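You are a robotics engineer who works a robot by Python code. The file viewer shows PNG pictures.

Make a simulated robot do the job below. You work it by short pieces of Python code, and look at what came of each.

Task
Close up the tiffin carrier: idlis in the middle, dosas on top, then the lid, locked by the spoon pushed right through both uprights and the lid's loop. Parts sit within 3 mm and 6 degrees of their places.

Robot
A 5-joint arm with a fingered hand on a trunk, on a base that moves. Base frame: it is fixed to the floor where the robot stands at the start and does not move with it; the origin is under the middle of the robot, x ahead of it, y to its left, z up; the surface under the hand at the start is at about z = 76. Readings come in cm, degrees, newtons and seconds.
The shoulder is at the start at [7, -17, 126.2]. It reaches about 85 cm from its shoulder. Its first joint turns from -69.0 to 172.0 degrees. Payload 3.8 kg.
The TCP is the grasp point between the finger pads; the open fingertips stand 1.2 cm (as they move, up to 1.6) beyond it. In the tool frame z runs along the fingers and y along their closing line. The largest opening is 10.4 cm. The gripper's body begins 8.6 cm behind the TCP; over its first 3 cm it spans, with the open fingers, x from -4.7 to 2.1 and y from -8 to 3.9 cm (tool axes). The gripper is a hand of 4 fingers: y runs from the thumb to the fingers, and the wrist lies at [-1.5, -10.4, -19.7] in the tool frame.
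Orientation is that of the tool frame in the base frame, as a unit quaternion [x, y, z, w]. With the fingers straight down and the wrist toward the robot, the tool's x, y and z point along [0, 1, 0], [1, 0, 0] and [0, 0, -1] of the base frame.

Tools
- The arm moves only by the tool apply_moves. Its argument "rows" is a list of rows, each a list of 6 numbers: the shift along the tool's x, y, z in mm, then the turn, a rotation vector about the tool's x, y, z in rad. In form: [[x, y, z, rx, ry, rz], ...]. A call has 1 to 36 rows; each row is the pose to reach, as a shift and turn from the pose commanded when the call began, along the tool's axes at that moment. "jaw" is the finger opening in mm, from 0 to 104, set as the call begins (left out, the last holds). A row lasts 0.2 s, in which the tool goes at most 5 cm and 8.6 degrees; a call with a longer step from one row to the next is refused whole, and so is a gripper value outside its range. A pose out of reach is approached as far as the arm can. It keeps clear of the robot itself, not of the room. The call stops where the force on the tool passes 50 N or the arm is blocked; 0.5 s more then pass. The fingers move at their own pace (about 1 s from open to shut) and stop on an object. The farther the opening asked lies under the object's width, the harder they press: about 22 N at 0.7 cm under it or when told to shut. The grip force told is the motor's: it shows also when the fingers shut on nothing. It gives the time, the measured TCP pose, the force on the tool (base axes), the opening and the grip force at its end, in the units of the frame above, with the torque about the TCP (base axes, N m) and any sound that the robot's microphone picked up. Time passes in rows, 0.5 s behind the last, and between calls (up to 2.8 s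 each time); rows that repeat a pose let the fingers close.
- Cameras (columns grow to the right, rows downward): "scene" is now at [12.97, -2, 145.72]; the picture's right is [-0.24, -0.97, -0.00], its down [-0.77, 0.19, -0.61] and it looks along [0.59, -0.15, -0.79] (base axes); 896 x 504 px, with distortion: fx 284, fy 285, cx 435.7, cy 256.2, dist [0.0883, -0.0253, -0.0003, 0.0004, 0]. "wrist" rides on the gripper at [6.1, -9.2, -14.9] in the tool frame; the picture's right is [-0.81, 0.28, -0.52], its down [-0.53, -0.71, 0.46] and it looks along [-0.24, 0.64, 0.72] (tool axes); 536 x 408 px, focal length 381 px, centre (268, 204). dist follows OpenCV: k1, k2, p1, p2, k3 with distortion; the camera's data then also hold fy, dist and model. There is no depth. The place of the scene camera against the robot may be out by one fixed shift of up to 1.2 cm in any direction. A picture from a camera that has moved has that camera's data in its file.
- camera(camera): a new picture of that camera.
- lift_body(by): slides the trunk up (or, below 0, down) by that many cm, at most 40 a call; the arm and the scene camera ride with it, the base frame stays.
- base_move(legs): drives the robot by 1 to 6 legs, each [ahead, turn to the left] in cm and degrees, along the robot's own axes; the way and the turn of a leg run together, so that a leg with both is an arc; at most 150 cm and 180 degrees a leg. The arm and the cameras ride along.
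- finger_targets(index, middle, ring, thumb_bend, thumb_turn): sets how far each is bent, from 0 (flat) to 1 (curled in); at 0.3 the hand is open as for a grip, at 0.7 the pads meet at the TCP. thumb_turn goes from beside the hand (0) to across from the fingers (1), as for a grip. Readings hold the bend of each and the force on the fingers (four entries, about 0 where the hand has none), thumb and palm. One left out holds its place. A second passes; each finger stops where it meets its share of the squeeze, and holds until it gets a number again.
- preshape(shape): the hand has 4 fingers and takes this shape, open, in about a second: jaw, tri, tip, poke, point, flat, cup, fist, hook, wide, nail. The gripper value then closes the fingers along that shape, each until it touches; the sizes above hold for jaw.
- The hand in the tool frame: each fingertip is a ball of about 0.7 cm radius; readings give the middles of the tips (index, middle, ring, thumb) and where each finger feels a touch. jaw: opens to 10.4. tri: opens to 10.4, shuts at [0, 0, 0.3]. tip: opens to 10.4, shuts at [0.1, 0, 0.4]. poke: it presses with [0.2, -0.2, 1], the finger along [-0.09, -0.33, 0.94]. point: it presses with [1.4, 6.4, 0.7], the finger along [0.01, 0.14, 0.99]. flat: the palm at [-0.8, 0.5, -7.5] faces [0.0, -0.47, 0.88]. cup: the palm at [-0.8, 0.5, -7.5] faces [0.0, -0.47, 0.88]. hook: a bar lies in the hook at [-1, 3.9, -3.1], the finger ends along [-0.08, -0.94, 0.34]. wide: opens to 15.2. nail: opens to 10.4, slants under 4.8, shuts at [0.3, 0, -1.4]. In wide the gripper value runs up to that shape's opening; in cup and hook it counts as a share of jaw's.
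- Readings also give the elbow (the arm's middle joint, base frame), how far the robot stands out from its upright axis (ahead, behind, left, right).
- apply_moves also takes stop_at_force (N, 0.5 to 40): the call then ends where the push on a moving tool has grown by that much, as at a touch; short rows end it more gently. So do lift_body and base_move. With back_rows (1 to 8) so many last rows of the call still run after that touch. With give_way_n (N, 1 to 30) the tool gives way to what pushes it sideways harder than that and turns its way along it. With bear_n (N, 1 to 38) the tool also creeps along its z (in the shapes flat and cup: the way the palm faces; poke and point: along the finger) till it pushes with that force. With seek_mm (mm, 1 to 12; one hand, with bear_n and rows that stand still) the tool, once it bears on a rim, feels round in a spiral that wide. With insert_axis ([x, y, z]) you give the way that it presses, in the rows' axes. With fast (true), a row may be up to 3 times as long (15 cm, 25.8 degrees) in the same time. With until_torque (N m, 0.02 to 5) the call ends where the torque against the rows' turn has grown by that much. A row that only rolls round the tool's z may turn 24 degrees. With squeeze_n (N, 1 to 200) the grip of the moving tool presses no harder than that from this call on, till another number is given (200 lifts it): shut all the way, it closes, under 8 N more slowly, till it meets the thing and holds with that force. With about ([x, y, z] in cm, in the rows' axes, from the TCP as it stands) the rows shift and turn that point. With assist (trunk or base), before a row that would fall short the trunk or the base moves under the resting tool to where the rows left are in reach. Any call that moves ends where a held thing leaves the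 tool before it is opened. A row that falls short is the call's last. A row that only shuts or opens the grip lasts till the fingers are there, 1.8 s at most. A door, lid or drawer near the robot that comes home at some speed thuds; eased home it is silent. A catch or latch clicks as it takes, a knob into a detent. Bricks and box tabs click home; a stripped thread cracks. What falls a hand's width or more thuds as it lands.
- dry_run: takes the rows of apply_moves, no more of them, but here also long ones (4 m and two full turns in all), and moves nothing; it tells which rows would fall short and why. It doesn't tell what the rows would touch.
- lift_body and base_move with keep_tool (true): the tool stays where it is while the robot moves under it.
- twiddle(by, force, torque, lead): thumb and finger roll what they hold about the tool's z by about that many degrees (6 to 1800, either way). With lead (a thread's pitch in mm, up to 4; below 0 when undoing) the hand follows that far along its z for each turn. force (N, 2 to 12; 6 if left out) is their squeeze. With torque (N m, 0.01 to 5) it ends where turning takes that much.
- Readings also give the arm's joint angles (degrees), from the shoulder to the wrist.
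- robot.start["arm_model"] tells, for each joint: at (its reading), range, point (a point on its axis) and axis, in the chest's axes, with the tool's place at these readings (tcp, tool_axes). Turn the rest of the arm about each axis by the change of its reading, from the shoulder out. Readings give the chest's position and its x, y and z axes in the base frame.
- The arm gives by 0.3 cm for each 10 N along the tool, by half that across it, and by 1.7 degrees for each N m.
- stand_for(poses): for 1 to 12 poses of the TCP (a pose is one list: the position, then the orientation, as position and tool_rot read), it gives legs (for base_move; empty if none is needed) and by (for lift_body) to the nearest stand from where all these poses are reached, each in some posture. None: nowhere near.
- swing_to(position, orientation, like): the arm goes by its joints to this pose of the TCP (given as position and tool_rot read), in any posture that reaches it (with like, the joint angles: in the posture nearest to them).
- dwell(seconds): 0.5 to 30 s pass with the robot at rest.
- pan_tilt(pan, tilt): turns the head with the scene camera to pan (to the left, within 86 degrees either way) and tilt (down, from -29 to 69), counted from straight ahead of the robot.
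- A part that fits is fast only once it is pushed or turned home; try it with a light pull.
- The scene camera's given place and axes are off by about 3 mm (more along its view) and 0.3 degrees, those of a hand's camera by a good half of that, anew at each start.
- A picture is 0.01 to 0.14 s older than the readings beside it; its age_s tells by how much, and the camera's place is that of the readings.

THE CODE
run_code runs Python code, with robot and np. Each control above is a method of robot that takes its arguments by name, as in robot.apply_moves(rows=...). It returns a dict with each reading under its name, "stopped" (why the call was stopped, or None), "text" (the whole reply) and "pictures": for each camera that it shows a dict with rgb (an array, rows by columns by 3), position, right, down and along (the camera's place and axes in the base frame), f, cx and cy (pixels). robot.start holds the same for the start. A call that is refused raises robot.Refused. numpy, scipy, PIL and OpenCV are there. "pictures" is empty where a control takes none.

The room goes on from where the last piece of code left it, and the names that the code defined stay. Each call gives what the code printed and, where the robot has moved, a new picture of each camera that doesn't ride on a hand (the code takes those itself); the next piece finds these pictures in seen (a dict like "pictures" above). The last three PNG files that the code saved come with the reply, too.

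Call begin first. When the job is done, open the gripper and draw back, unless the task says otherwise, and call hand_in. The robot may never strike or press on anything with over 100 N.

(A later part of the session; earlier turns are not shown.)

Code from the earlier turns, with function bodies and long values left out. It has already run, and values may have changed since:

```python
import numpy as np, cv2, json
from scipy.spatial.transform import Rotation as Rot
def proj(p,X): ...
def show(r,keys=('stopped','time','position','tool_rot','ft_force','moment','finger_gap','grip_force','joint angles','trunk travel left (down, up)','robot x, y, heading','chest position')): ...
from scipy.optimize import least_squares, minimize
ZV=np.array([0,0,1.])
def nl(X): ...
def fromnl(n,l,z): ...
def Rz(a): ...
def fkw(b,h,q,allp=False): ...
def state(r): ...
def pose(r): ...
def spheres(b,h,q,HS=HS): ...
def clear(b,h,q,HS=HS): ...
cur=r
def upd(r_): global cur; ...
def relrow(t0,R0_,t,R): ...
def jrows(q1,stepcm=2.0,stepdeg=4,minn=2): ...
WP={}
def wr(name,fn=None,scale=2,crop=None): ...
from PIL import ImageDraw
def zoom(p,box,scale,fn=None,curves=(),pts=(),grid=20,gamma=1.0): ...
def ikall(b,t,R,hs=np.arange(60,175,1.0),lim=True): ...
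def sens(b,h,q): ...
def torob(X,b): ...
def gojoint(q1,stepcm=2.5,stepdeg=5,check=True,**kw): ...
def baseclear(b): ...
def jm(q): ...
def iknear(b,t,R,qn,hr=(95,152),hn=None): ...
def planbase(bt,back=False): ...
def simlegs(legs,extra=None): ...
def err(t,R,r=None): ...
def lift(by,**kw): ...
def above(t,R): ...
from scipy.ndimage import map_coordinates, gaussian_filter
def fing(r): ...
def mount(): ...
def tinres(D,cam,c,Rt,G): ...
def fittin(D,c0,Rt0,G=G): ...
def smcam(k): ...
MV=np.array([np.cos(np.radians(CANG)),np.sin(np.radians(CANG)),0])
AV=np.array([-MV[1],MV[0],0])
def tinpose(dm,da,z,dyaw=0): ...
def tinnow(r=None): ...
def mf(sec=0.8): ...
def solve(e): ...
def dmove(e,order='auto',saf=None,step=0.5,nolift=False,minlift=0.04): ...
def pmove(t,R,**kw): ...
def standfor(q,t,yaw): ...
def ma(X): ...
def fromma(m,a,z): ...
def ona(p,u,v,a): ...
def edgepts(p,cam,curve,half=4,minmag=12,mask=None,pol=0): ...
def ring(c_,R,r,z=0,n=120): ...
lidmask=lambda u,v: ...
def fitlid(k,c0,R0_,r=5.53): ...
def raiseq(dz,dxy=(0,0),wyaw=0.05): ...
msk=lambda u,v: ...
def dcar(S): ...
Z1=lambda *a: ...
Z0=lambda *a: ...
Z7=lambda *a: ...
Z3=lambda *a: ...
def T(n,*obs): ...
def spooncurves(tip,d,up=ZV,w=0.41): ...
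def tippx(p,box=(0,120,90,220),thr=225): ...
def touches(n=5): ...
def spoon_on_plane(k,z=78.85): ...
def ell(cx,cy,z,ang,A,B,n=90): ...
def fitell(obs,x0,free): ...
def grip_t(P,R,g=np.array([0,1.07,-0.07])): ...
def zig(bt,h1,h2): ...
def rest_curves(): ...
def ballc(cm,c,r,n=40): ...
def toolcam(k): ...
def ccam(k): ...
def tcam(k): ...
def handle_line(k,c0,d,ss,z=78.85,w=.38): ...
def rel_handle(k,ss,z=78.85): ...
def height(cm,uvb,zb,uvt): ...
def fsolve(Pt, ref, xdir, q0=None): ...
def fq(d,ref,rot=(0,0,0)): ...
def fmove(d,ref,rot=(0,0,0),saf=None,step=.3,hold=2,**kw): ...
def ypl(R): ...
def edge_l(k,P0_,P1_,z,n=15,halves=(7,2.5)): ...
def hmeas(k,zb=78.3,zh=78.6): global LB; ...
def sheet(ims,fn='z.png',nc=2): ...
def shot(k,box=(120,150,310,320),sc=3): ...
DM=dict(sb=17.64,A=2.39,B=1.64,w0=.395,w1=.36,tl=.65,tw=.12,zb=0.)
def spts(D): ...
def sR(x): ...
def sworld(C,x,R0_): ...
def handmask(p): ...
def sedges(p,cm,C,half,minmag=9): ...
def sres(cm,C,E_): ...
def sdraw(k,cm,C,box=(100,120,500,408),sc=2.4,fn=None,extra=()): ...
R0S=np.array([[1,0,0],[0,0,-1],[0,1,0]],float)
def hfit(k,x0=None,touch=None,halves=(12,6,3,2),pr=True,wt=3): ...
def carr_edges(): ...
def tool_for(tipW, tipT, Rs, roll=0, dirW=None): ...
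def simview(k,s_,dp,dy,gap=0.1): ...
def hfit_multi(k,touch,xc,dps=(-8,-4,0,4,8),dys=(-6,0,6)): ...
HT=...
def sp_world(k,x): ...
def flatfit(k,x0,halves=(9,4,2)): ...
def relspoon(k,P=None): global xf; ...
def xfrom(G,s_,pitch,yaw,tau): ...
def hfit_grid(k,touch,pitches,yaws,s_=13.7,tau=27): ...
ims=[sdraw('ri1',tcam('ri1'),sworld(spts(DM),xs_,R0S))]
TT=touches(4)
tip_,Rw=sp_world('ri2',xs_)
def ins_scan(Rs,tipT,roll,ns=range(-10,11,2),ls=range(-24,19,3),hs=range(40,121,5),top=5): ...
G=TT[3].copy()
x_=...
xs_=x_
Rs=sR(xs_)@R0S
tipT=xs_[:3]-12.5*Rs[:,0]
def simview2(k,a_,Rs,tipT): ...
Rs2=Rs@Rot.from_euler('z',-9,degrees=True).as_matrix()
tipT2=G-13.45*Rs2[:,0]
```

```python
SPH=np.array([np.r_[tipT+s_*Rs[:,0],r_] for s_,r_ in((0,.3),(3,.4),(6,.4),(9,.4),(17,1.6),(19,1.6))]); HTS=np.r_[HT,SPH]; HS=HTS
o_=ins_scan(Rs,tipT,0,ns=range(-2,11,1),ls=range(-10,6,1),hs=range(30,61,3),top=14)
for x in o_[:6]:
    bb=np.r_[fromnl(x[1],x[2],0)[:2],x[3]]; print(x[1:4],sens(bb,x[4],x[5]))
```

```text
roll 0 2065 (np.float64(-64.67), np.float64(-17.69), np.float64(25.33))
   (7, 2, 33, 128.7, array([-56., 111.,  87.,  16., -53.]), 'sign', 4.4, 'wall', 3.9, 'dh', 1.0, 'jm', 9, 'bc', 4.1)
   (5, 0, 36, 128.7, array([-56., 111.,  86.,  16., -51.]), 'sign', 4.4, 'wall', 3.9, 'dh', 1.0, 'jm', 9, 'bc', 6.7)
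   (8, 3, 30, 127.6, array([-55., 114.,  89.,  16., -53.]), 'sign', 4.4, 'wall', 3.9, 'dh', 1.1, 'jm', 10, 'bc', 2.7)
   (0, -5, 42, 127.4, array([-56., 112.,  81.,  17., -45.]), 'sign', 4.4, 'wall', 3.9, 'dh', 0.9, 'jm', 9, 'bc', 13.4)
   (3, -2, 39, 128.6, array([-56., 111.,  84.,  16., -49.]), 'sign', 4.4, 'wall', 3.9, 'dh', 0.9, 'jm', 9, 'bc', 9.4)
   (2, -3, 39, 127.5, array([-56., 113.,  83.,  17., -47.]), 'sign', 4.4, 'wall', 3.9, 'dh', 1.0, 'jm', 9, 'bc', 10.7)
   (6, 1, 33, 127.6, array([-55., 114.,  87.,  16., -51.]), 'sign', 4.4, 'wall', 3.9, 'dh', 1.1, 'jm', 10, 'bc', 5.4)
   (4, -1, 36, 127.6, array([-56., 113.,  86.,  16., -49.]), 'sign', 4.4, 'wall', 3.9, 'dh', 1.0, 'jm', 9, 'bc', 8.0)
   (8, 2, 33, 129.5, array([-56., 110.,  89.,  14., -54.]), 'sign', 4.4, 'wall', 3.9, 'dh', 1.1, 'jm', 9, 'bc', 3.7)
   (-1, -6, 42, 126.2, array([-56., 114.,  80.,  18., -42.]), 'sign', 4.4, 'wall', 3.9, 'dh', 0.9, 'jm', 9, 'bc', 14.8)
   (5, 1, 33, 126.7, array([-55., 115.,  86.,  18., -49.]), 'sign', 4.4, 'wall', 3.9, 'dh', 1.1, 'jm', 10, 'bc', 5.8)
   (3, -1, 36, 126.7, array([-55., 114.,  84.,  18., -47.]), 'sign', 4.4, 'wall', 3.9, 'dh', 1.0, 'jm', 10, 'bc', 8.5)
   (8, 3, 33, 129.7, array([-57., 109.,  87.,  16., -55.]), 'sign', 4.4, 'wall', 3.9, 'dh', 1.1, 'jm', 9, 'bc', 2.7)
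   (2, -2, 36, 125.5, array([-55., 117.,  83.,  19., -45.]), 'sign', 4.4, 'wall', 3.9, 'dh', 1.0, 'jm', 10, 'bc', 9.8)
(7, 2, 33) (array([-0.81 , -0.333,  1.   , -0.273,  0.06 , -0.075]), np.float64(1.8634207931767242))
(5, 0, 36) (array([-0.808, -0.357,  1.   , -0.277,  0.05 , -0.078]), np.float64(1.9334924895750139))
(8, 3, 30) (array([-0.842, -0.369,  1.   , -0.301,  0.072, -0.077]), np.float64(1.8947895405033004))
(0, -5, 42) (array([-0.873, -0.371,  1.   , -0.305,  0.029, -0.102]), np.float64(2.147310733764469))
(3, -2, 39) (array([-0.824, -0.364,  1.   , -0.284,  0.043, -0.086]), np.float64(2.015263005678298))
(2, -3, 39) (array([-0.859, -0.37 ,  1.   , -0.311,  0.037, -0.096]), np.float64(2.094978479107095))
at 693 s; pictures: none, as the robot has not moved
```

```python
b,h,q=state(cur)
print([(d,round(float(clear(b,h+d,q,HTS)['sign']),1),round(float(dcar(spheres(b,h+d,q,HTS))),1)) for d in range(0,27,3)])
lift(147-h-12); lift(12)
wr('tr_a'); x_=hfit('tr_a',xs_,G,halves=(4,2,2))
BI=np.r_[fromnl(1,-4.5,0)[:2],41]
L=planbase(BI,back=True); print(np.round(L,1),simlegs(L))
tI,RI=tool_for(fromma(.12,-8,91.53),tipT,Rs); S=ikall(BI,tI,RI,np.arange(100,147,1.)); print(S)
b,h,q=state(cur); qI=S[0][1]
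for f in np.linspace(0,1,11):
    x=q+(qI-q)*f; t_,R_=fkw(BI,h,x); print(round(f,1),nl(t_).round(1),nl(t_+R_@tipT).round(1),{k:round(float(v),1) for k,v in clear(BI,h,x,HTS).items()},round(dcar(spheres(BI,h,x,HTS)),1))
```

```text
[(0, 5.7, 3.1), (3, 5.9, 3.2), (6, 6.1, 4.0), (9, 5.7, 5.3), (12, 4.5, 7.3), (15, 3.5, 9.6), (18, 2.9, 12.0), (21, 3.0, 14.4), (24, 3.6, 16.9)]
stopped: None | time: 694.8 | position: [60.55, 19.19, 97.37] | tool_rot: [0.869, 0.184, -0.095, -0.449] | ft_force: [0.5, 1.3, -0.3] | moment: [-0.01, 0.01, 0.0] | finger_gap: 0.0 | grip_force: 3.9 | joint angles: [-63.2, 138.9, 0.0, 103.6, 0.0, 10.2, -99.6] | trunk travel left (down, up): [-80.4, 13.6] | robot x, y, heading: [8.95, -0.42, 51.8] | chest position: [8.74, -0.25, 134.96]
stopped: None | time: 696.8 | position: [60.63, 19.2, 109.33] | tool_rot: [0.87, 0.184, -0.094, -0.447] | ft_force: [-0.8, -0.5, 0.0] | moment: [0.01, 0.0, 0.01] | finger_gap: 0.0 | grip_force: 4.4 | joint angles: [-63.4, 139.1, 0.0, 103.5, 0.0, 10.1, -99.5] | trunk travel left (down, up): [-92.4, 1.6] | robot x, y, heading: [8.95, -0.42, 51.8] | chest position: [8.73, -0.25, 147.05]
tr_a x [ -0.4    1.63   0.24  27.1    7.55 -16.7 ] tip [-12.28   4.7    2.64] axis [ 0.95  -0.246 -0.192] normal [-0.306 -0.85  -0.429] 85 0.12
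   touch in spoon frame [13.45 -0.04  0.01]
[[  0.  -21.8]
 [ -8.    0. ]
 [  0.   11. ]] (array([ 1.818, -4.236, 41.   ]), {'sign': 2.0, 'wall': 3.9, 'table': 27.7, 'base': 4.1})
[(np.float64(126.67173984347704), array([-57.052, 107.359,  68.309,  30.292, -50.384]))]
0.0 [ 56.4  -5.3 109.4] [ 44.1  -6.5 104. ] {'sign': 3.9, 'wall': 11.9, 'table': 27.7} 15.9
0.1 [ 59.2  -7.  109.9] [ 46.9  -6.3 104.6] {'sign': 3.6, 'wall': 9.9, 'table': 28.3} 15.6
0.2 [ 61.9  -9.  110.4] [ 49.8  -6.5 105.3] {'sign': 3.3, 'wall': 8.1, 'table': 29.0} 15.4
0.3 [ 64.4 -11.3 111. ] [ 52.7  -7.  106. ] {'sign': 3.3, 'wall': 5.9, 'table': 29.7} 16.0
0.4 [ 66.6 -13.9 111.5] [ 55.6  -7.8 106.9] {'sign': 4.4, 'wall': 4.2, 'table': 30.6} 16.1
0.5 [ 68.5 -16.7 112. ] [ 58.4  -9.1 107.7] {'sign': 6.7, 'wall': 2.8, 'table': 31.4} 16.2
0.6 [ 70.2 -19.8 112.4] [ 61.1 -10.7 108.6] {'sign': 9.3, 'wall': 1.8, 'table': 32.3} 16.6
0.7 [ 71.5 -23.  112.8] [ 63.7 -12.6 109.5] {'sign': 11.9, 'wall': 1.1, 'table': 33.2} 17.1
0.8 [ 72.4 -26.4 113.1] [ 66.1 -14.9 110.4] {'sign': 14.4, 'wall': 0.9, 'table': 34.0} 17.3
0.9 [ 73.  -29.9 113.2] [ 68.2 -17.6 111.2] {'sign': 14.9, 'wall': 1.1, 'table': 34.2} 17.9
1.0 [ 73.2 -33.5 113.3] [ 70.1 -20.6 111.9] {'sign': 15.0, 'wall': 1.6, 'table': 34.2} 18.7
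at 697 s; pictures: scene
```

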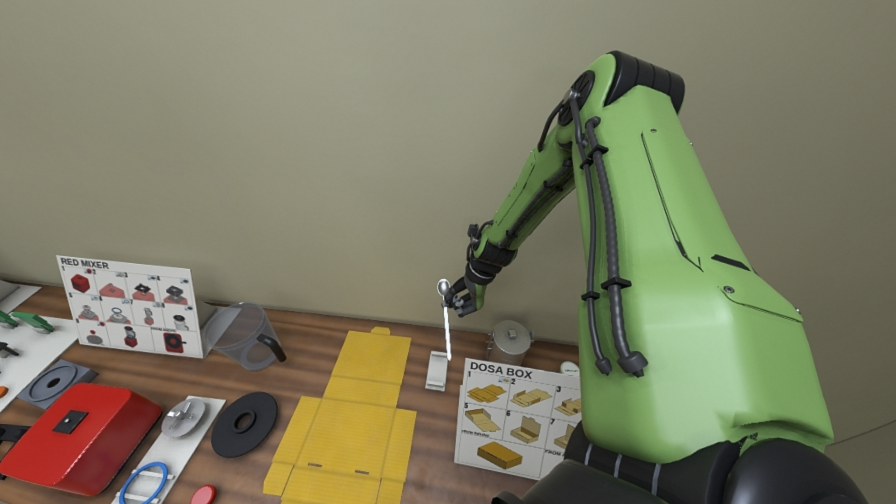

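```python
lift(1.3)
L=planbase(BI,back=True); L[1][0]-=0.0
BB=np.r_[BI[:2]-4*np.array([np.cos(np.radians(41)),np.sin(np.radians(41))]),41]
L=planbase(BB,back=True); print(np.round(L,1),simlegs(L))
r=upd(robot.base_move(legs=[L[0]])); show(r)
r=upd(robot.base_move(legs=[L[1]])); show(r)
b,h,q=state(cur); r=upd(robot.base_move(legs=[[0,float(41-b[2])]])); show(r)
wr('tr_b'); x_=hfit('tr_b',xs_,G,halves=(4,2,2))
tI,RI=tool_for(fromma(.12,-7.5,91.53),tipT,Rs); qI=ikall(BI,tI,RI,np.arange(100,147,1.))[0][1]
print(jrows(qI)[1])
```

```text
stopped: None | time: 697.7 | position: [60.61, 19.19, 110.66] | tool_rot: [0.87, 0.185, -0.095, -0.446] | ft_force: [-0.4, -0.3, 0.2] | moment: [-0.01, 0.01, -0.05] | finger_gap: 0.0 | grip_force: 3.5 | joint angles: [-63.5, 139.1, 0.0, 103.4, 0.0, 10.1, -99.5] | trunk travel left (down, up): [-93.7, 0.3] | robot x, y, heading: [8.95, -0.42, 51.8] | chest position: [8.75, -0.33, 148.45]
[[  0.  -18.5]
 [-11.9   0. ]
 [  0.    7.7]] (array([-1.201, -6.86 , 41.   ]), {'sign': 3.1, 'wall': 3.9, 'table': 29.1, 'base': 4.1})
stopped: None | time: 699.3 | position: [64.3, 1.57, 110.77] | tool_rot: [0.889, 0.04, -0.02, -0.456] | ft_force: [-0.5, 0.2, 0.1] | moment: [0.0, 0.0, 0.02] | finger_gap: 0.0 | grip_force: 4.1 | joint angles: [-63.3, 139.1, 0.0, 103.4, 0.0, 10.2, -99.4] | trunk travel left (down, up): [-93.7, 0.3] | robot x, y, heading: [8.66, -0.61, 33.2] | chest position: [8.76, -0.21, 148.4]
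stopped: None | time: 701.0 | position: [53.97, -5.14, 110.88] | tool_rot: [0.888, 0.041, -0.02, -0.457] | ft_force: [0.3, 0.1, 0.3] | moment: [0.03, -0.01, -0.04] | finger_gap: 0.0 | grip_force: 4.1 | joint angles: [-63.4, 139.1, 0.0, 103.4, 0.0, 10.2, -99.4] | trunk travel left (down, up): [-93.7, 0.3] | robot x, y, heading: [-1.18, -7.14, 33.3] | chest position: [-1.48, -7.02, 148.44]
stopped: None | time: 702.5 | position: [53.46, 2.59, 110.73] | tool_rot: [0.884, 0.1, -0.052, -0.453] | ft_force: [0.3, -1.0, -0.9] | moment: [-0.02, 0.02, 0.04] | finger_gap: 0.0 | grip_force: 4.1 | joint angles: [-63.4, 139.1, 0.0, 103.4, 0.0, 10.3, -99.4] | trunk travel left (down, up): [-93.7, 0.3] | robot x, y, heading: [-1.53, -6.57, 41.0] | chest position: [-1.24, -6.84, 148.32]
tr_b x [ -0.49   1.62   0.2   27.1    5.52 -14.58] tip [-12.54   4.37   2.08] axis [ 0.964 -0.22  -0.15 ] normal [-0.264 -0.859 -0.438] 60 0.1
   touch in spoon frame [13.52 -0.03  0.  ]
{'sign': np.float64(2.6), 'wall': np.float64(3.2), 'table': np.float64(29.0)}
at 702 s; pictures: scene
```

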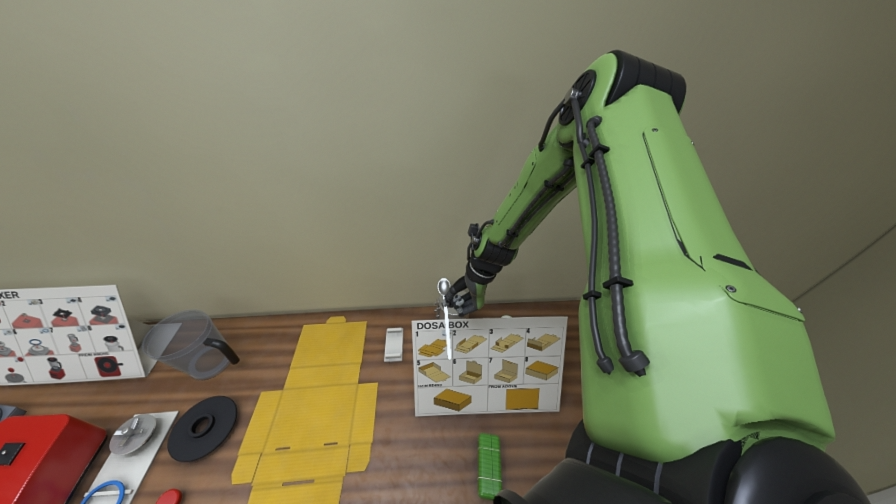

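```python
gojoint(qI,1.5,3)
wr('tr_c'); x_=hfit('tr_c',xs_,G,halves=(4,2,2)); fing(cur)
L=planbase(BI); print(np.round(L,1),simlegs([[L[1][0],0]]))
sdraw('tr_c',tcam('tr_c'),sworld(spts(DM),x_,R0S),box=(0,0,536,408),sc=2,fn='z.png')
```

```text
stopped: None | time: 708.5 | position: [74.87, -21.81, 114.43] | tool_rot: [0.666, -0.519, 0.17, -0.508] | ft_force: [0.5, 0.6, 0.1] | moment: [-0.01, 0.0, 0.0] | finger_gap: 0.0 | grip_force: 3.7 | joint angles: [-57.0, 107.6, 0.0, 69.6, 0.0, 28.7, -50.1] | trunk travel left (down, up): [-93.7, 0.3] | robot x, y, heading: [-1.53, -6.57, 41.0] | chest position: [-1.3, -6.89, 148.54]
tr_c x [ -0.36   1.66   0.16  23.19   8.9  -17.15] tip [-12.17   4.84   2.75] axis [ 0.944 -0.255 -0.207] normal [-0.316 -0.876 -0.364] 38 0.1
   touch in spoon frame [13.4   0.05  0.  ]
{'finger_gap': 0.0, 'grip_force': 3.7, 'bend': [0.59, 0.93, 0.95, 0.77, 1.0], 'finger forces': [4.0, 0.0, 0.1, 0.0, 3.6, 0.0], 'fingertips': [[0.78, 1.93, 0.5], [-0.75, -0.35, -4.76], [-2.54, -0.72, -5.62], [0.31, 0.75, -0.32]], 'touch': [[0.56, 1.66, 0.12], None, None, [0.46, 1.39, -0.09]]}
[[ 0.  -0.6]
 [ 4.1  0. ]
 [ 0.   0.6]] (array([ 1.79 , -4.204, 41.   ]), {'sign': 14.3, 'wall': 1.7, 'table': 35.5, 'base': 12.5})
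at 709 s; pictures: scene, z.png
```

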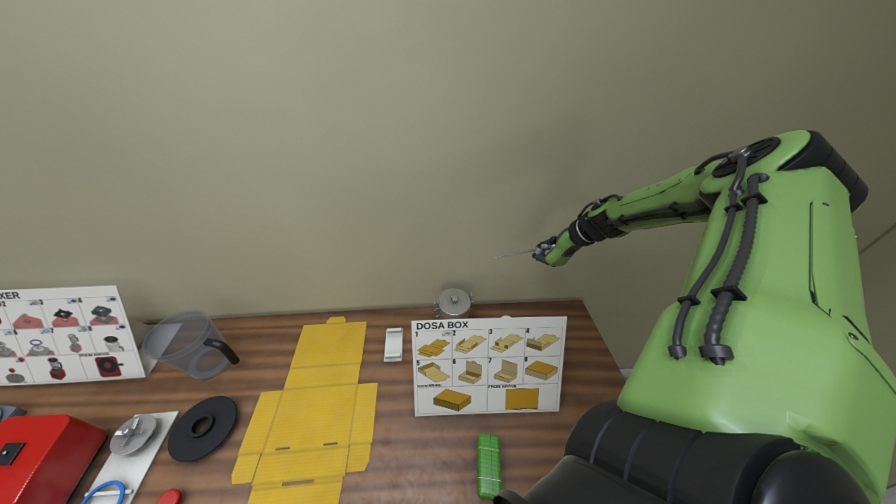

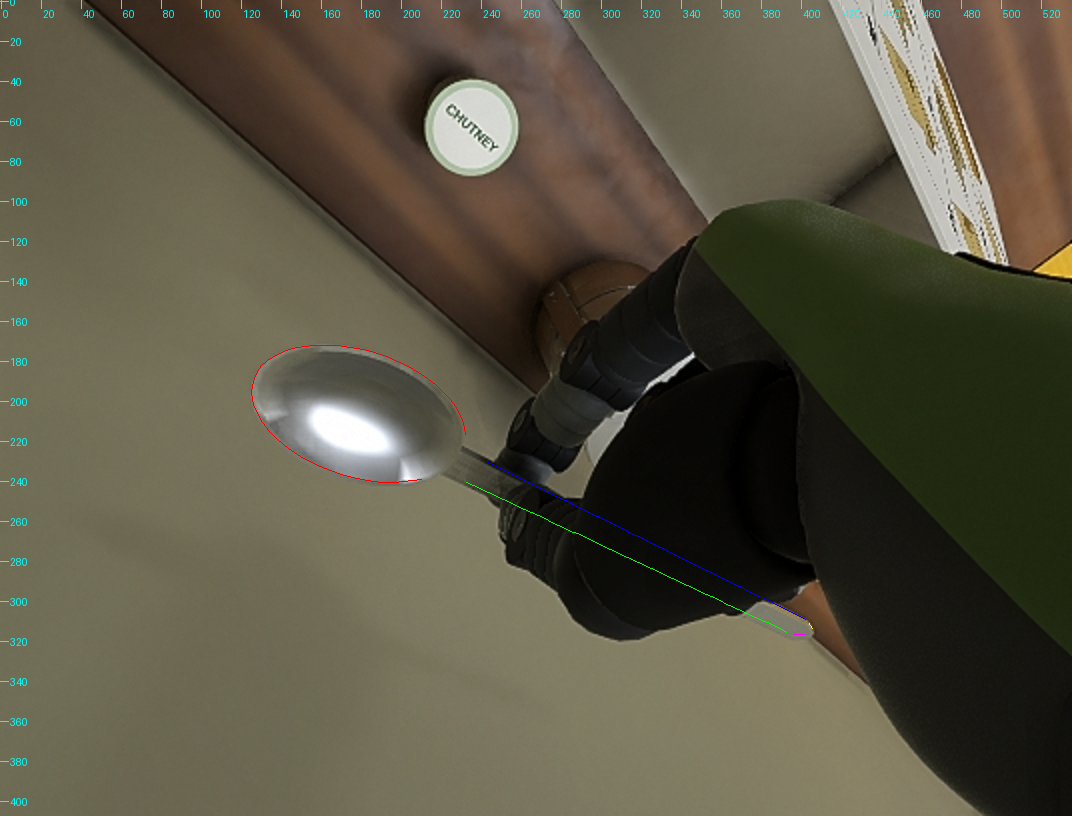

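```python
b,h,q=state(cur); print(nl(np.r_[b[:2],0]))
for fw in(0,2,4,6):
    bb=b.copy(); bb[:2]+=fw*np.array([np.cos(np.radians(b[2])),np.sin(np.radians(b[2]))]); print('fw',fw)
    for a_ in(-7.5,-3,2,6.6,10):
        t_,R_=tool_for(fromma(.12,a_,91.53),tipT,Rs); S=iknear(bb,t_,R_,q,(100,147))
        if S: print('  ',a_,round(S[0],1),S[1].round(0),{k:round(float(v),1) for k,v in clear(bb,*S,HTS).items()},round(dcar(spheres(bb,*S,HT[2:11])),1),round(dcar(spheres(bb,*S,HT[13:])),1),sens(bb,*S)[0].round(2),sens(bb,*S)[1].round(1))
```

```text
[-2.557 -6.529  0.   ]
fw 0
   -7.5 122.5 [-56. 114.  65.  34. -44.] {'sign': 6.8, 'wall': 1.7, 'table': 13.9} 11.4 14.1 [-1.41 -0.17  1.   -0.42 -0.12 -0.23] 2.7
   -3 123.6 [-56. 116.  73.  26. -41.] {'sign': 6.1, 'wall': 2.6, 'table': 13.9} 7.3 10.3 [-1.16 -0.33  1.   -0.4  -0.05 -0.17] 2.5
   2 123.7 [-55. 120.  81.  18. -37.] {'sign': 5.2, 'wall': 3.6, 'table': 13.9} 3.1 5.7 [-0.96 -0.48  1.   -0.42  0.01 -0.14] 2.4
   6.6 122.9 [-54. 125.  87.  13. -33.] {'sign': 4.4, 'wall': 4.5, 'table': 13.9} 0.6 2.1 [-0.83 -0.59  1.   -0.46  0.04 -0.13] 2.4
   10 121.9 [-53. 129.  91.   9. -28.] {'sign': 3.8, 'wall': 5.1, 'table': 13.8} 0.4 1.9 [-0.75 -0.68  1.   -0.52  0.05 -0.14] 2.4
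fw 2
   -7.5 124.7 [-57. 111.  67.  32. -47.] {'sign': 6.9, 'wall': 1.7, 'table': 13.9} 11.4 14.1 [-1.25 -0.15  1.   -0.36 -0.09 -0.19] 2.5
   -3 125.6 [-56. 113.  76.  23. -44.] {'sign': 6.1, 'wall': 2.6, 'table': 13.9} 7.3 10.3 [-1.04 -0.31  1.   -0.35 -0.02 -0.14] 2.3
   2 125.6 [-55. 117.  84.  16. -40.] {'sign': 5.2, 'wall': 3.6, 'table': 13.9} 3.1 5.7 [-0.86 -0.45  1.   -0.36  0.04 -0.11] 2.2
   6.6 124.8 [-54. 122.  90.  10. -36.] {'sign': 4.4, 'wall': 4.5, 'table': 13.9} 0.6 2.1 [-0.73 -0.56  1.   -0.4   0.07 -0.09] 2.2
   10 123.8 [-54. 126.  94.   6. -31.] {'sign': 3.8, 'wall': 5.1, 'table': 13.9} 0.4 1.9 [-0.65 -0.64  1.   -0.45  0.09 -0.1 ] 2.2
fw 4
   -7.5 126.7 [-57. 108.  69.  29. -50.] {'sign': 6.9, 'wall': 1.7, 'table': 13.9} 11.4 14.1 [-1.13 -0.14  1.   -0.32 -0.07 -0.17] 2.3
   -3 127.5 [-57. 110.  77.  21. -48.] {'sign': 6.1, 'wall': 2.6, 'table': 13.9} 7.3 10.3 [-0.94 -0.29  1.   -0.3  -0.   -0.12] 2.1
   2 127.5 [-56. 114.  86.  13. -44.] {'sign': 5.2, 'wall': 3.6, 'table': 13.9} 3.1 5.7 [-0.78 -0.43  1.   -0.31  0.06 -0.08] 2.1
   6.6 126.6 [-55. 119.  92.   7. -39.] {'sign': 4.4, 'wall': 4.5, 'table': 13.9} 0.6 2.1 [-0.65 -0.54  1.   -0.34  0.1  -0.06] 2.1
   10 125.6 [-54. 123.  97.   3. -35.] {'sign': 3.8, 'wall': 5.1, 'table': 13.9} 0.4 1.9 [-0.57 -0.62  1.   -0.39  0.12 -0.06] 2.1
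fw 6
   -7.5 128.5 [-57. 105.  71.  28. -53.] {'sign': 6.9, 'wall': 1.7, 'table': 13.9} 11.4 14.1 [-1.04 -0.12  1.   -0.28 -0.05 -0.15] 2.1
   -3 129.3 [-57. 107.  79.  20. -51.] {'sign': 6.1, 'wall': 2.6, 'table': 13.9} 7.3 10.3 [-0.87 -0.27  1.   -0.26  0.01 -0.1 ] 2.0
   2 129.1 [-56. 111.  88.  11. -47.] {'sign': 5.2, 'wall': 3.6, 'table': 13.9} 3.1 5.7 [-0.71 -0.41  1.   -0.26  0.07 -0.06] 2.0
   6.6 128.2 [-56. 115.  95.   5. -42.] {'sign': 4.4, 'wall': 4.5, 'table': 13.9} 0.6 2.1 [-0.59 -0.52  1.   -0.29  0.11 -0.04] 2.0
   10 127.2 [-55. 120.  99.   0. -38.] {'sign': 3.8, 'wall': 5.1, 'table': 13.9} 0.4 1.9 [-0.51 -0.6   1.   -0.33  0.14 -0.03] 2.0
at 709 s; pictures: none, as the robot has not moved
```

```python
b,h,q=state(cur); bb=b.copy(); bb[:2]+=5*np.array([np.cos(np.radians(b[2])),np.sin(np.radians(b[2]))])
tI,RI=tool_for(fromma(-0.3,-7.8,91.53),tipT,Rs); hI,qI=iknear(bb,tI,RI,q,(100,147))
gojoint(qI,1,2); print(simlegs([[5,0]]))
r=upd(robot.base_move(legs=[[5,0]])); show(r)
b,h,q=state(cur); print(err(tI,RI)); print([(d,{k:round(float(v),1) for k,v in clear(b,h-d,q,HTS).items()}) for d in(0,5,10,15,20)])
lift(-8); wr('in0'); lift(err(tI,RI)[2]+6,stop_at_force=3); wr('in1'); print(err(tI,RI))
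sheet([zoom(ccam(k),(100,100,536,408),2.2,None,curves=carr_edges(),gamma=.8) for k in('in0','in1')],nc=1)
```

```text
stopped: None | time: 709.5 | position: [73.96, -22.91, 113.33] | tool_rot: [0.668, -0.519, 0.166, -0.507] | ft_force: [-0.2, 1.1, 0.8] | moment: [0.0, -0.01, -0.01] | finger_gap: 0.0 | grip_force: 3.0 | joint angles: [-57.4, 105.6, 0.0, 69.9, 0.0, 28.7, -52.4] | trunk travel left (down, up): [-93.7, 0.3] | robot x, y, heading: [-1.53, -6.57, 41.0] | chest position: [-1.27, -6.84, 148.54]
(array([ 2.504, -3.56 , 41.   ]), {'sign': 12.7, 'wall': 2.1, 'table': 34.4, 'base': 11.7})
stopped: None | time: 710.9 | position: [77.97, -19.35, 113.19] | tool_rot: [0.668, -0.518, 0.167, -0.507] | ft_force: [0.9, 0.7, -0.1] | moment: [0.01, -0.03, 0.02] | finger_gap: 0.0 | grip_force: 3.8 | joint angles: [-57.4, 105.6, 0.0, 69.9, 0.0, 28.8, -52.3] | trunk travel left (down, up): [-93.7, 0.3] | robot x, y, heading: [2.09, -3.56, 40.6] | chest position: [2.86, -3.35, 148.44]
[ -0.253   0.026 -20.29    0.135  -0.067   0.002]
[(0, {'sign': 14.9, 'wall': 1.9, 'table': 34.3}), (5, {'sign': 11.2, 'wall': 1.9, 'table': 29.3}), (10, {'sign': 8.5, 'wall': 1.9, 'table': 24.3}), (15, {'sign': 7.7, 'wall': 1.9, 'table': 19.3}), (20, {'sign': 6.9, 'wall': 1.9, 'table': 14.3})]
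stopped: None | time: 712.4 | position: [77.65, -19.6, 105.48] | tool_rot: [0.667, -0.518, 0.166, -0.509] | ft_force: [0.5, 0.0, -0.8] | moment: [-0.02, 0.0, 0.0] | finger_gap: 0.0 | grip_force: 3.8 | joint angles: [-57.3, 105.6, 0.0, 69.7, 0.0, 29.0, -52.3] | trunk travel left (down, up): [-85.7, 8.3] | robot x, y, heading: [2.08, -3.57, 40.6] | chest position: [2.38, -3.65, 140.43]
stopped: None | time: 717.2 | position: [77.73, -19.63, 98.77] | tool_rot: [0.667, -0.518, 0.166, -0.509] | ft_force: [0.9, 0.6, -0.7] | moment: [0.03, 0.01, 0.03] | finger_gap: 0.0 | grip_force: 4.0 | joint angles: [-57.3, 105.6, 0.0, 69.9, 0.0, 28.8, -52.3] | trunk travel left (down, up): [-79.2, 14.8] | robot x, y, heading: [2.08, -3.57, 40.6] | chest position: [2.63, -3.6, 133.97]
[-0.013  0.306 -5.87  -0.136 -0.005 -0.035]
at 717 s; pictures: scene, z.png
```

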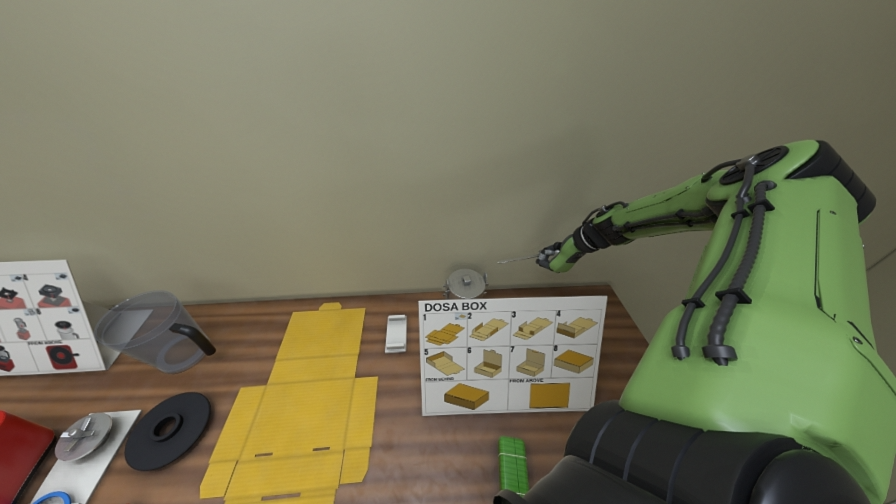

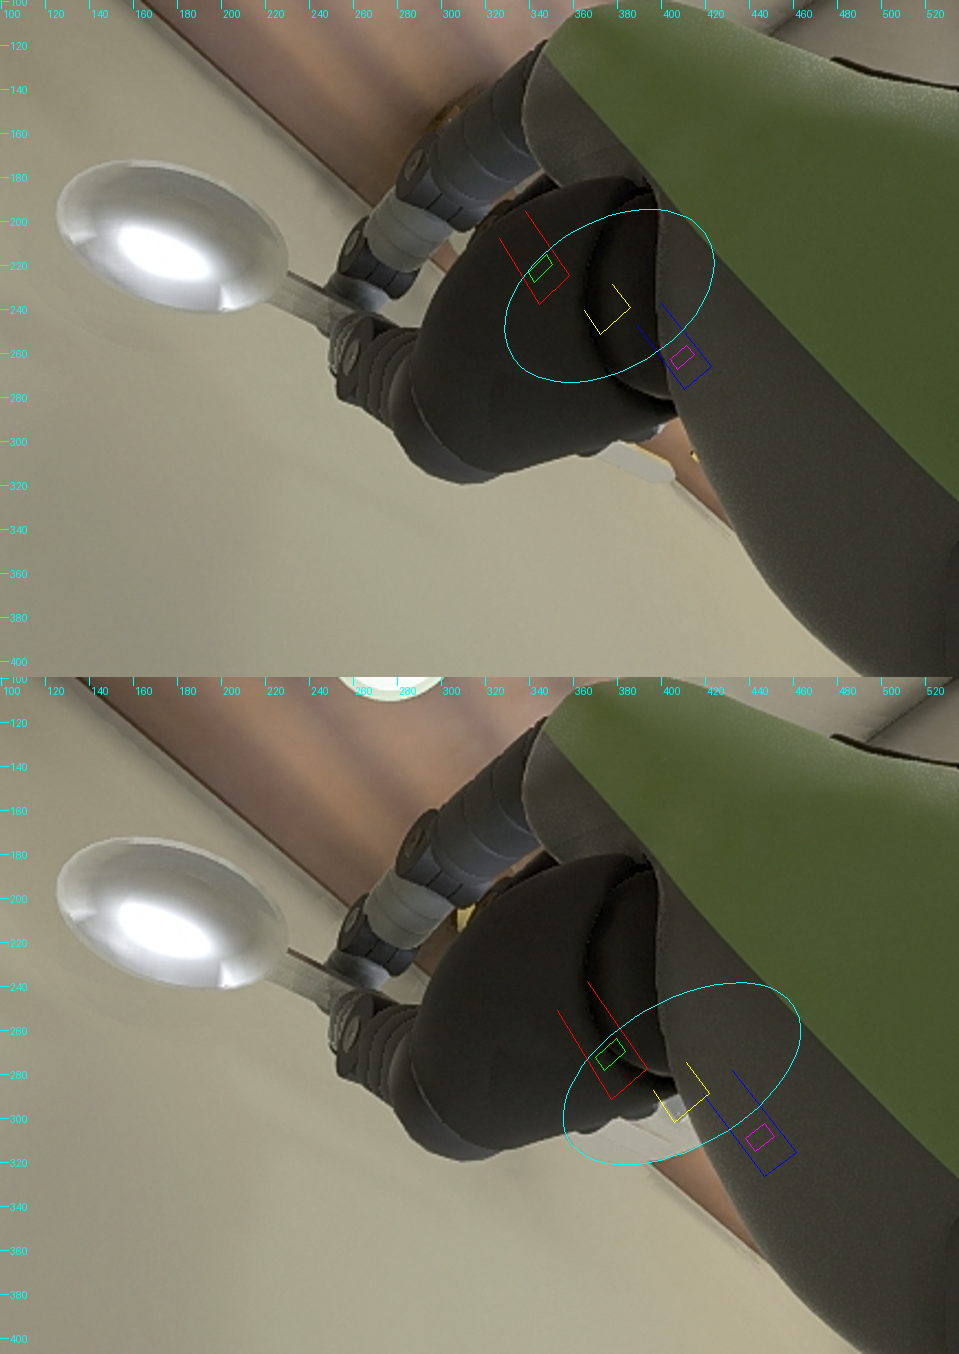

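```python
lift(-3,stop_at_force=2); wr('in2'); lift(err(tI,RI)[2],stop_at_force=2); wr('in3'); print(err(tI,RI))
def zin(k,box=(360,280,450,360),sc=7,curves=True,lo=None):
    cm=dict(ccam(k)); a=np.asarray(cm['rgb']).astype(float); sub=a[box[1]:box[3],box[0]:box[2]]; l0,l1=(np.percentile(sub,45)*.6,np.percentile(sub,99.7)) if lo is None else lo
    cm['rgb']=np.clip((a-l0)/(l1-l0)*255,0,255)
    return zoom(cm,box,sc,None,curves=carr_edges() if curves else (),grid=10)
sheet([zin('in2',curves=False),zin('in2'),zin('in3',curves=False),zin('in3')])
```

```text
stopped: None | time: 719.5 | position: [77.61, -19.68, 95.87] | tool_rot: [0.667, -0.519, 0.167, -0.508] | ft_force: [0.6, -0.4, 0.0] | moment: [0.04, -0.02, 0.02] | finger_gap: 0.0 | grip_force: 3.8 | joint angles: [-57.4, 105.6, 0.0, 69.9, 0.0, 28.8, -52.4] | trunk travel left (down, up): [-76.2, 17.8] | robot x, y, heading: [2.08, -3.57, 40.6] | chest position: [2.5, -3.73, 130.94]
stopped: None | time: 722.0 | position: [77.56, -19.64, 92.91] | tool_rot: [0.668, -0.519, 0.167, -0.507] | ft_force: [0.0, -0.5, -0.2] | moment: [0.04, -0.01, 0.01] | finger_gap: 0.0 | grip_force: 3.4 | joint angles: [-57.4, 105.5, 0.0, 69.9, 0.0, 28.6, -52.4] | trunk travel left (down, up): [-73.2, 20.8] | robot x, y, heading: [2.08, -3.57, 40.6] | chest position: [2.49, -3.61, 128.06]
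[ 0.157  0.316 -0.01   0.116 -0.125  0.078]
at 722 s; pictures: scene, z.png
```

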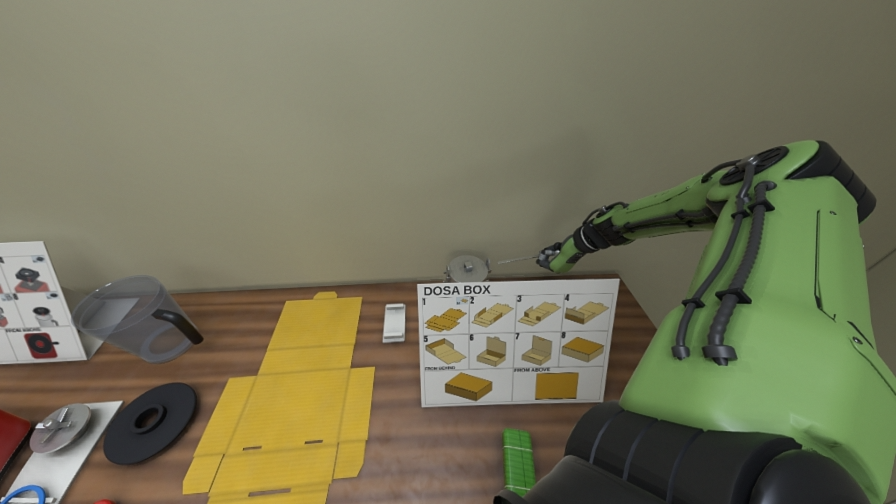

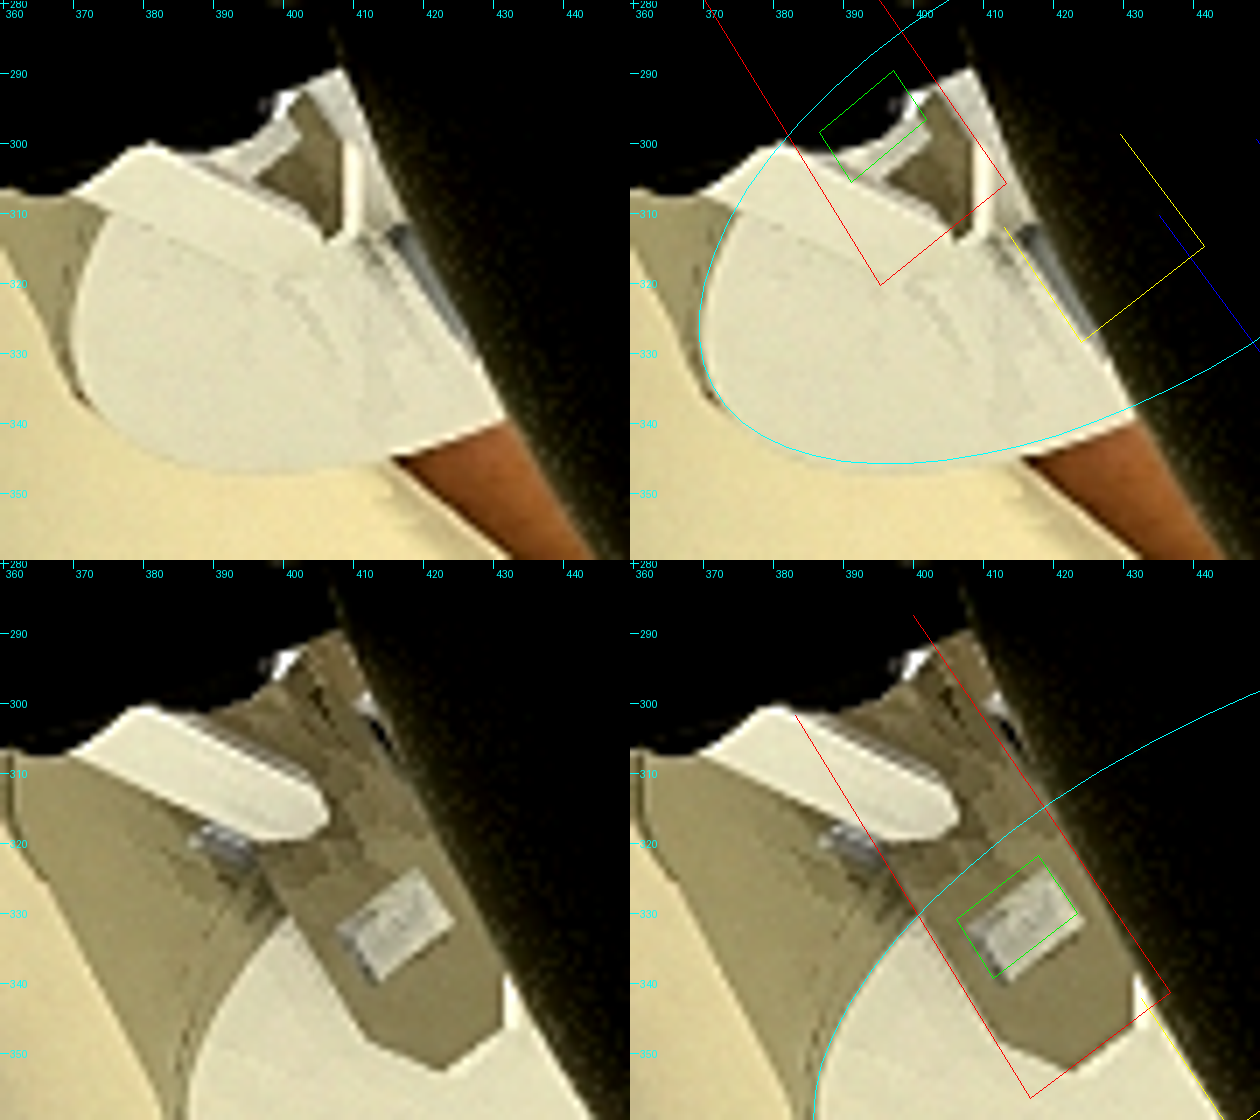

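```python
def gedges(p,cm,C,half,skip=None,minmag=5,useM=True):
    img=gaussian_filter(np.asarray(p['rgb']).astype(float),(.5,.5,0)); ss=np.arange(-half,half+.01,.1); out=[]; M=HMASK
    for ci,c_ in enumerate(C):
        uv=proj(cm,c_); T=np.gradient(uv,axis=0); N=np.stack([T[:,1],-T[:,0]],1); N/=np.linalg.norm(N,axis=1)[:,None]
        for j,(x,n) in enumerate(zip(uv,N)):
            if not(6<x[0]<530 and 6<x[1]<402) or (useM and M[int(x[1]),int(x[0])]) or (skip is not None and skip[int(round(x[1])),int(round(x[0]))]): continue
            Pp=x+ss[:,None]*n; V=np.stack([map_coordinates(img[...,c],[Pp[:,1],Pp[:,0]],order=3,prefilter=False,mode='nearest') for c in range(3)],1)
            g=np.linalg.norm(np.gradient(V,.1,axis=0),axis=1); i=np.argmax(g)
            if g[i]>minmag and 0<i<len(ss)-1: out.append((ci,j,Pp[i],n))
    return out
HMASK=handmask(WP['in0']); HMASK[:170,:300]=False
def seg(P0_,P1_,n,f0=.15,f1=.85): return np.array([P0_+(P1_-P0_)*f for f in np.linspace(f0,f1,n)])
SLOT=dict(w=.56,h=.36,zt=1.52,uw=.9,tw=.45,zc=1.07)
def slot_curves(y,a0,S=SLOT):
    F=lambda m_,z_:fromma(.12+y[0]+m_,a0,91.38+y[1]+z_); w,h_=S['w'],S['h']
    return [seg(F(-w,h_),F(w,h_),10),seg(F(-w,-h_),F(-w,h_),6),seg(F(w,-h_),F(w,h_),6),seg(F(-w,-h_),F(w,-h_),10),
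            seg(F(S['uw'],-.6),F(S['uw'],S['zc']),14),seg(F(S['uw'],S['zc']),F(S['tw'],S['zt']),6)]
def spoon_mask(k,x):
    cm=tcam(k); Rs_=sR(x)@R0S; tp_=x[:3]-12.5*Rs_[:,0]
    P_=np.array([tp_+Rs_@np.array([s_,w_,z_]) for s_,w_ in((0,.12),(0,-.12),(.65,.4),(.65,-.4),(6,.4),(6,-.4)) for z_ in(0,-.3)])
    m=np.zeros((408,536),np.uint8); cv2.fillConvexPoly(m,cv2.convexHull(np.round(proj(cm,P_)).astype(np.int32)),1); return cv2.dilate(m,np.ones((5,5),np.uint8))>0
def slotfit(k,a0,y0=(0,0),x=None,free=False,halves=(3,1.5,1.2)):
    cm=ccam(k); y=np.array(y0,float); S=dict(SLOT); sk=spoon_mask(k,xs_ if x is None else x); ks=('w','h','uw','zc') if free else ()
    for half in halves:
        E_=gedges(WP[k],cm,slot_curves(y,a0,S),half,sk)
        o=least_squares(lambda v:sres(cm,slot_curves(v[:2],a0,{**S,**dict(zip(ks,v[2:]))}),E_),np.r_[y,[S[n_] for n_ in ks]],loss='soft_l1',f_scale=.2); y=o.x[:2]; S.update(zip(ks,o.x[2:]))
    return y,S,len(E_),np.median(np.abs(o.fun))
y,S,n_,e_=slotfit('in3',-6,free=True); print(y,S,n_,e_)
def tipfit(k,x0,halves=(2.5,1.5,1.2),fr=(0,1,2),occ=None):
    # turn the spoon about the pinch (pitch, yaw) and let it slide along itself
    cm=tcam(k); C0=spts(DM); C0=[C0[0]]+[c_[c_[:,0]<5] for c_ in C0[1:]]; x=np.array(x0,float)
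    def mk(v,x):
        Rs_=sR(x)@R0S; g=(G-x[:3])@Rs_; R2=Rs_@Rot.from_euler('yz',v[:2],degrees=True).as_matrix()
        return np.r_[G-R2@g+v[2]*R2[:,0],np.degrees(Rot.from_matrix(R2@R0S.T).as_rotvec())]
    for half in halves:
        E_=gedges(WP[k],cm,sworld(C0,x,R0S),half,occ,minmag=6)
        o=least_squares(lambda v:np.r_[sres(cm,sworld(C0,mk(v,x),R0S),E_),.05*v],np.zeros(3),loss='soft_l1',f_scale=.2); x=mk(o.x,x)
    return x,[sum(e[0]==i for e in E_) for i in range(5)],np.median(np.abs(o.fun))
x_,n_,e_=tipfit('in3',xs_); print(xs_.round(2),x_.round(2),n_,e_)
def report(k,x,y,a0):
    tip_,Rw=sp_world(k,x); c=ma(tip_-.15*Rw[:,2])-[.12+y[0],a0,91.38+y[1]]; d=-Rw[:,0]
    ang=np.degrees([np.arcsin(d@MV),np.arcsin(d[2]),np.arcsin(Rw[:,2]@MV)])
    print(k,'tip - slot (m,a,z)',c.round(2),'| dir toward m %.2f up %.2f roll %.1f'%tuple(ang),'slot',np.round(y,2)); return c,ang
report('in3',x_,y,-6)
def zin2(k,x,y,a0,box=(365,290,440,355),sc=8):
    cm=dict(ccam(k)); tc=tcam(k); a=np.asarray(cm['rgb']).astype(float); sub=a[box[1]:box[3],box[0]:box[2]]; l0,l1=np.percentile(sub,45)*.4,np.percentile(sub,99.7)
    cm['rgb']=np.clip((a-l0)/(l1-l0)*255,0,255); im0=zoom(cm,box,sc,None,grid=10); im=zoom(cm,box,sc,None,curves=slot_curves(y,a0),grid=10); d=ImageDraw.Draw(im)
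    for c_ in sworld(spts(DM),x,R0S)[1:]: d.line([((u+.5-box[0])*sc,(v+.5-box[1])*sc) for u,v in proj(tc,c_)],fill='red')
    return [im0,im]
sheet(zin2('in3',x_,y,-6))
```

```text
[-0.071  0.124] {'w': np.float64(0.49953210137440357), 'h': np.float64(0.35044305009439475), 'zt': 1.52, 'uw': np.float64(0.9580793332720944), 'tw': 0.45, 'zc': np.float64(0.7166657597436138)} 52 0.041245234154003996
[ -0.4    1.63   0.24  27.     7.56 -16.55] [ -0.39   1.63   0.24  27.04   7.93 -16.64] [46, 10, 8, 4, 4] 0.11017510654305618
in3 tip - slot (m,a,z) [-0.57 -2.09 -0.26] | dir toward m 0.42 up -0.24 roll 0.2 slot [-0.07  0.12]
at 722 s; pictures: z.png
```

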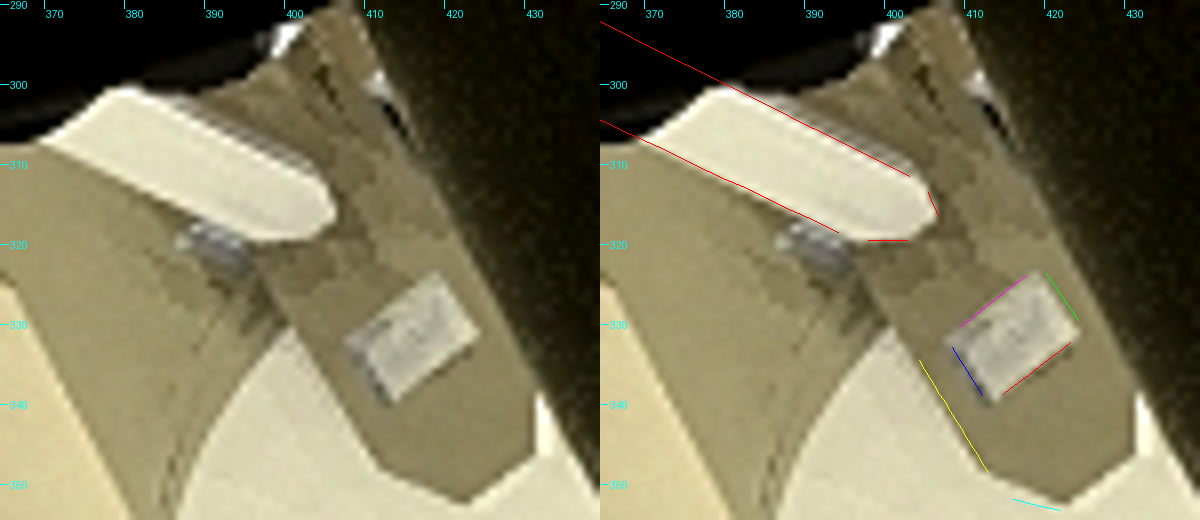

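```python
SLOT.update(h=.35)
def slot_curves(y,a0,S=SLOT):
    F=lambda m_,z_:fromma(.12+y[0]+m_,a0,91.38+y[1]+z_); w,h_=S['w'],S['h']
    return [seg(F(-w,h_),F(w-.15,h_),10),seg(F(-w,-h_),F(-w,h_),8),seg(F(-w,-h_),F(w-.15,-h_),10),seg(F(S['uw'],-.3),F(S['uw'],1.0),14)]
xs_=x_
def sq(d,dm=0,du=0):
    # joints for a shift d=(m,a,z) of the tip and a turn of the spoon toward m / up (degrees); trunk fixed, roll free
    Rs_=sR(xs_)@R0S; tp_=xs_[:3]-12.5*Rs_[:,0]-.15*Rs_[:,2]; b,h,q=state(cur); t,R=fkw(b,h,q)
    Pt=t+R@tp_+d[0]*MV+d[1]*AV+d[2]*ZV; D_=-R@Rs_[:,0]+np.radians(dm)*MV+np.radians(du)*ZV; D_/=np.linalg.norm(D_)
    def f(x):
        t,R=fkw(b,h,x); return np.r_[t+R@tp_-Pt,20*(-R@Rs_[:,0]-D_)]
    o=least_squares(f,q,xtol=1e-12,ftol=1e-12); assert np.abs(o.fun).max()<.01 and jm(o.x)>1; return o.x
def smove(d,dm=0,du=0,saf=1.5,step=.25,hold=2):
    # straight tip path: solve each row
    n=max(1,int(np.ceil(max(np.linalg.norm(d),.23*abs(dm),.23*abs(du))/step))); b,h,q=state(cur); t0,R0_=fkw(b,h,q)
    rows=[relrow(t0,R0_,*fkw(b,h,sq(np.array(d)*f,dm*f,du*f))) for f in np.arange(1,n+1)/n]
    r=upd(robot.apply_moves(rows=rows+[rows[-1]]*hold,**({'stop_at_force':saf} if saf else {})))
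    if r['stopped']: print('STOP',r['stopped'])
    return r
YS=np.array([0,.1])
def look(k,a0=-6,tip=True,show_=True):
    global xs_,YS
    wr(k)
    if tip:
        x,n_,e_=tipfit(k,xs_); print('   hand',x.round(2),n_,round(e_,2)); xs_=x
    y,S,n2,e2=slotfit(k,a0,YS); YS=y; print('   slot pts',n2,round(e2,2),'F',cur.get('mean force'),cur['finger forces'][0],cur['finger forces'][4])
    out=report(k,xs_,y,a0)
    if show_: ims.extend(zin2(k,xs_,y,a0))
    return out
ims=[]
upd(robot.lift_body(by=0.26))
smove([0.5,1.2,0],dm=-.4,du=.24,saf=2.5)
c,ang=look('in4'); sheet(ims)
```

```text
Traceback (most recent call last):
  File "code153", line 32, in <module>
    smove([0.5,1.2,0],dm=-.4,du=.24,saf=2.5)
    ~~~~~^^^^^^^^^^^^^^^^^^^^^^^^^^^^^^^^^^^
  File "code153", line 16, in smove
    rows=[relrow(t0,R0_,*fkw(b,h,sq(np.array(d)*f,dm*f,du*f))) for f in np.arange(1,n+1)/n]
                                 ~~^^^^^^^^^^^^^^^^^^^^^^^^^
  File "code153", line 12, in sq
    o=least_squares(f,q,xtol=1e-12,ftol=1e-12); assert np.abs(o.fun).max()<.01 and jm(o.x)>1; return o.x
                                                       ^^^^^^^^^^^^^^^^^^^^^^^^^^^^^^^^^^^^^
AssertionError
at 723 s; pictures: scene
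```

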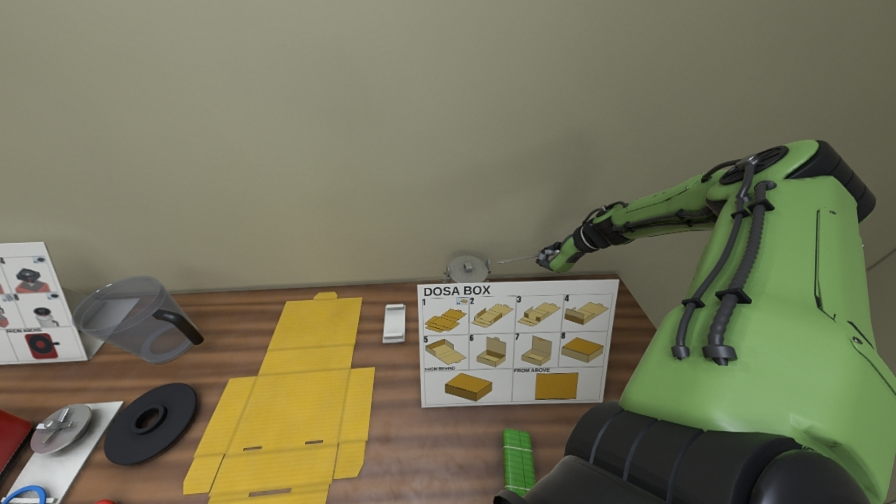

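```python
HRES=0.
def smove(d,dm=0,du=0,dr=0,saf=1.5,maxdh=.08,maxstep=1.0):
    global HRES
    Rs_=sR(xs_)@R0S; tp_=xs_[:3]-12.5*Rs_[:,0]-.15*Rs_[:,2]
    def e6(f):
        t,R=pose(cur); rv=f*(-dm*ZV+du*MV+dr*AV); dR=Rot.from_rotvec(np.radians(rv)).as_matrix()
        return np.r_[f*(d[0]*MV+d[1]*AV+d[2]*ZV)+R@tp_-dR@R@tp_,rv]
    n=max(1,int(np.ceil(abs(solve(e6(1))[1])/maxdh)),int(np.ceil(np.linalg.norm(d)/maxstep)))
    for i in range(n):
        q1,dh=solve(e6(1/n)); dq=q1-state(cur)[2]; HRES+=dh
        if np.abs(dq).max()>.005:
            rows,cl=jrows(q1,.15,1.,1); r=upd(robot.apply_moves(rows=rows+[rows[-1]],**({'stop_at_force':saf} if saf else {})))
            if r['stopped']: print('STOP',i,n,r['stopped']); HRES=0.; return False
        if abs(HRES)>.045 or (i==n-1 and abs(HRES)>.02): upd(robot.lift_body(by=float(HRES))); HRES=0.
    return True
print(np.cross(-ZV,AV),MV,np.cross(MV,AV))
ims=[]
smove([0.5,1.2,0],dm=-.4,du=.24,saf=2.5,maxdh=.3)
c,ang=look('in4'); sheet(ims)
```

```text
[ 0.928  0.371 -0.   ] [0.928 0.371 0.   ] [ 0. -0.  1.]
   hand [ -0.39   1.63   0.24  27.05   7.98 -16.66] [45, 10, 8, 4, 4] 0.1
   slot pts 36 0.08 F None 3.9 3.6
in4 tip - slot (m,a,z) [-0.01 -0.73 -0.09] | dir toward m -0.12 up -0.25 roll -0.0 slot [-0.07  0.16]
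at 727 s; pictures: scene, z.png
```

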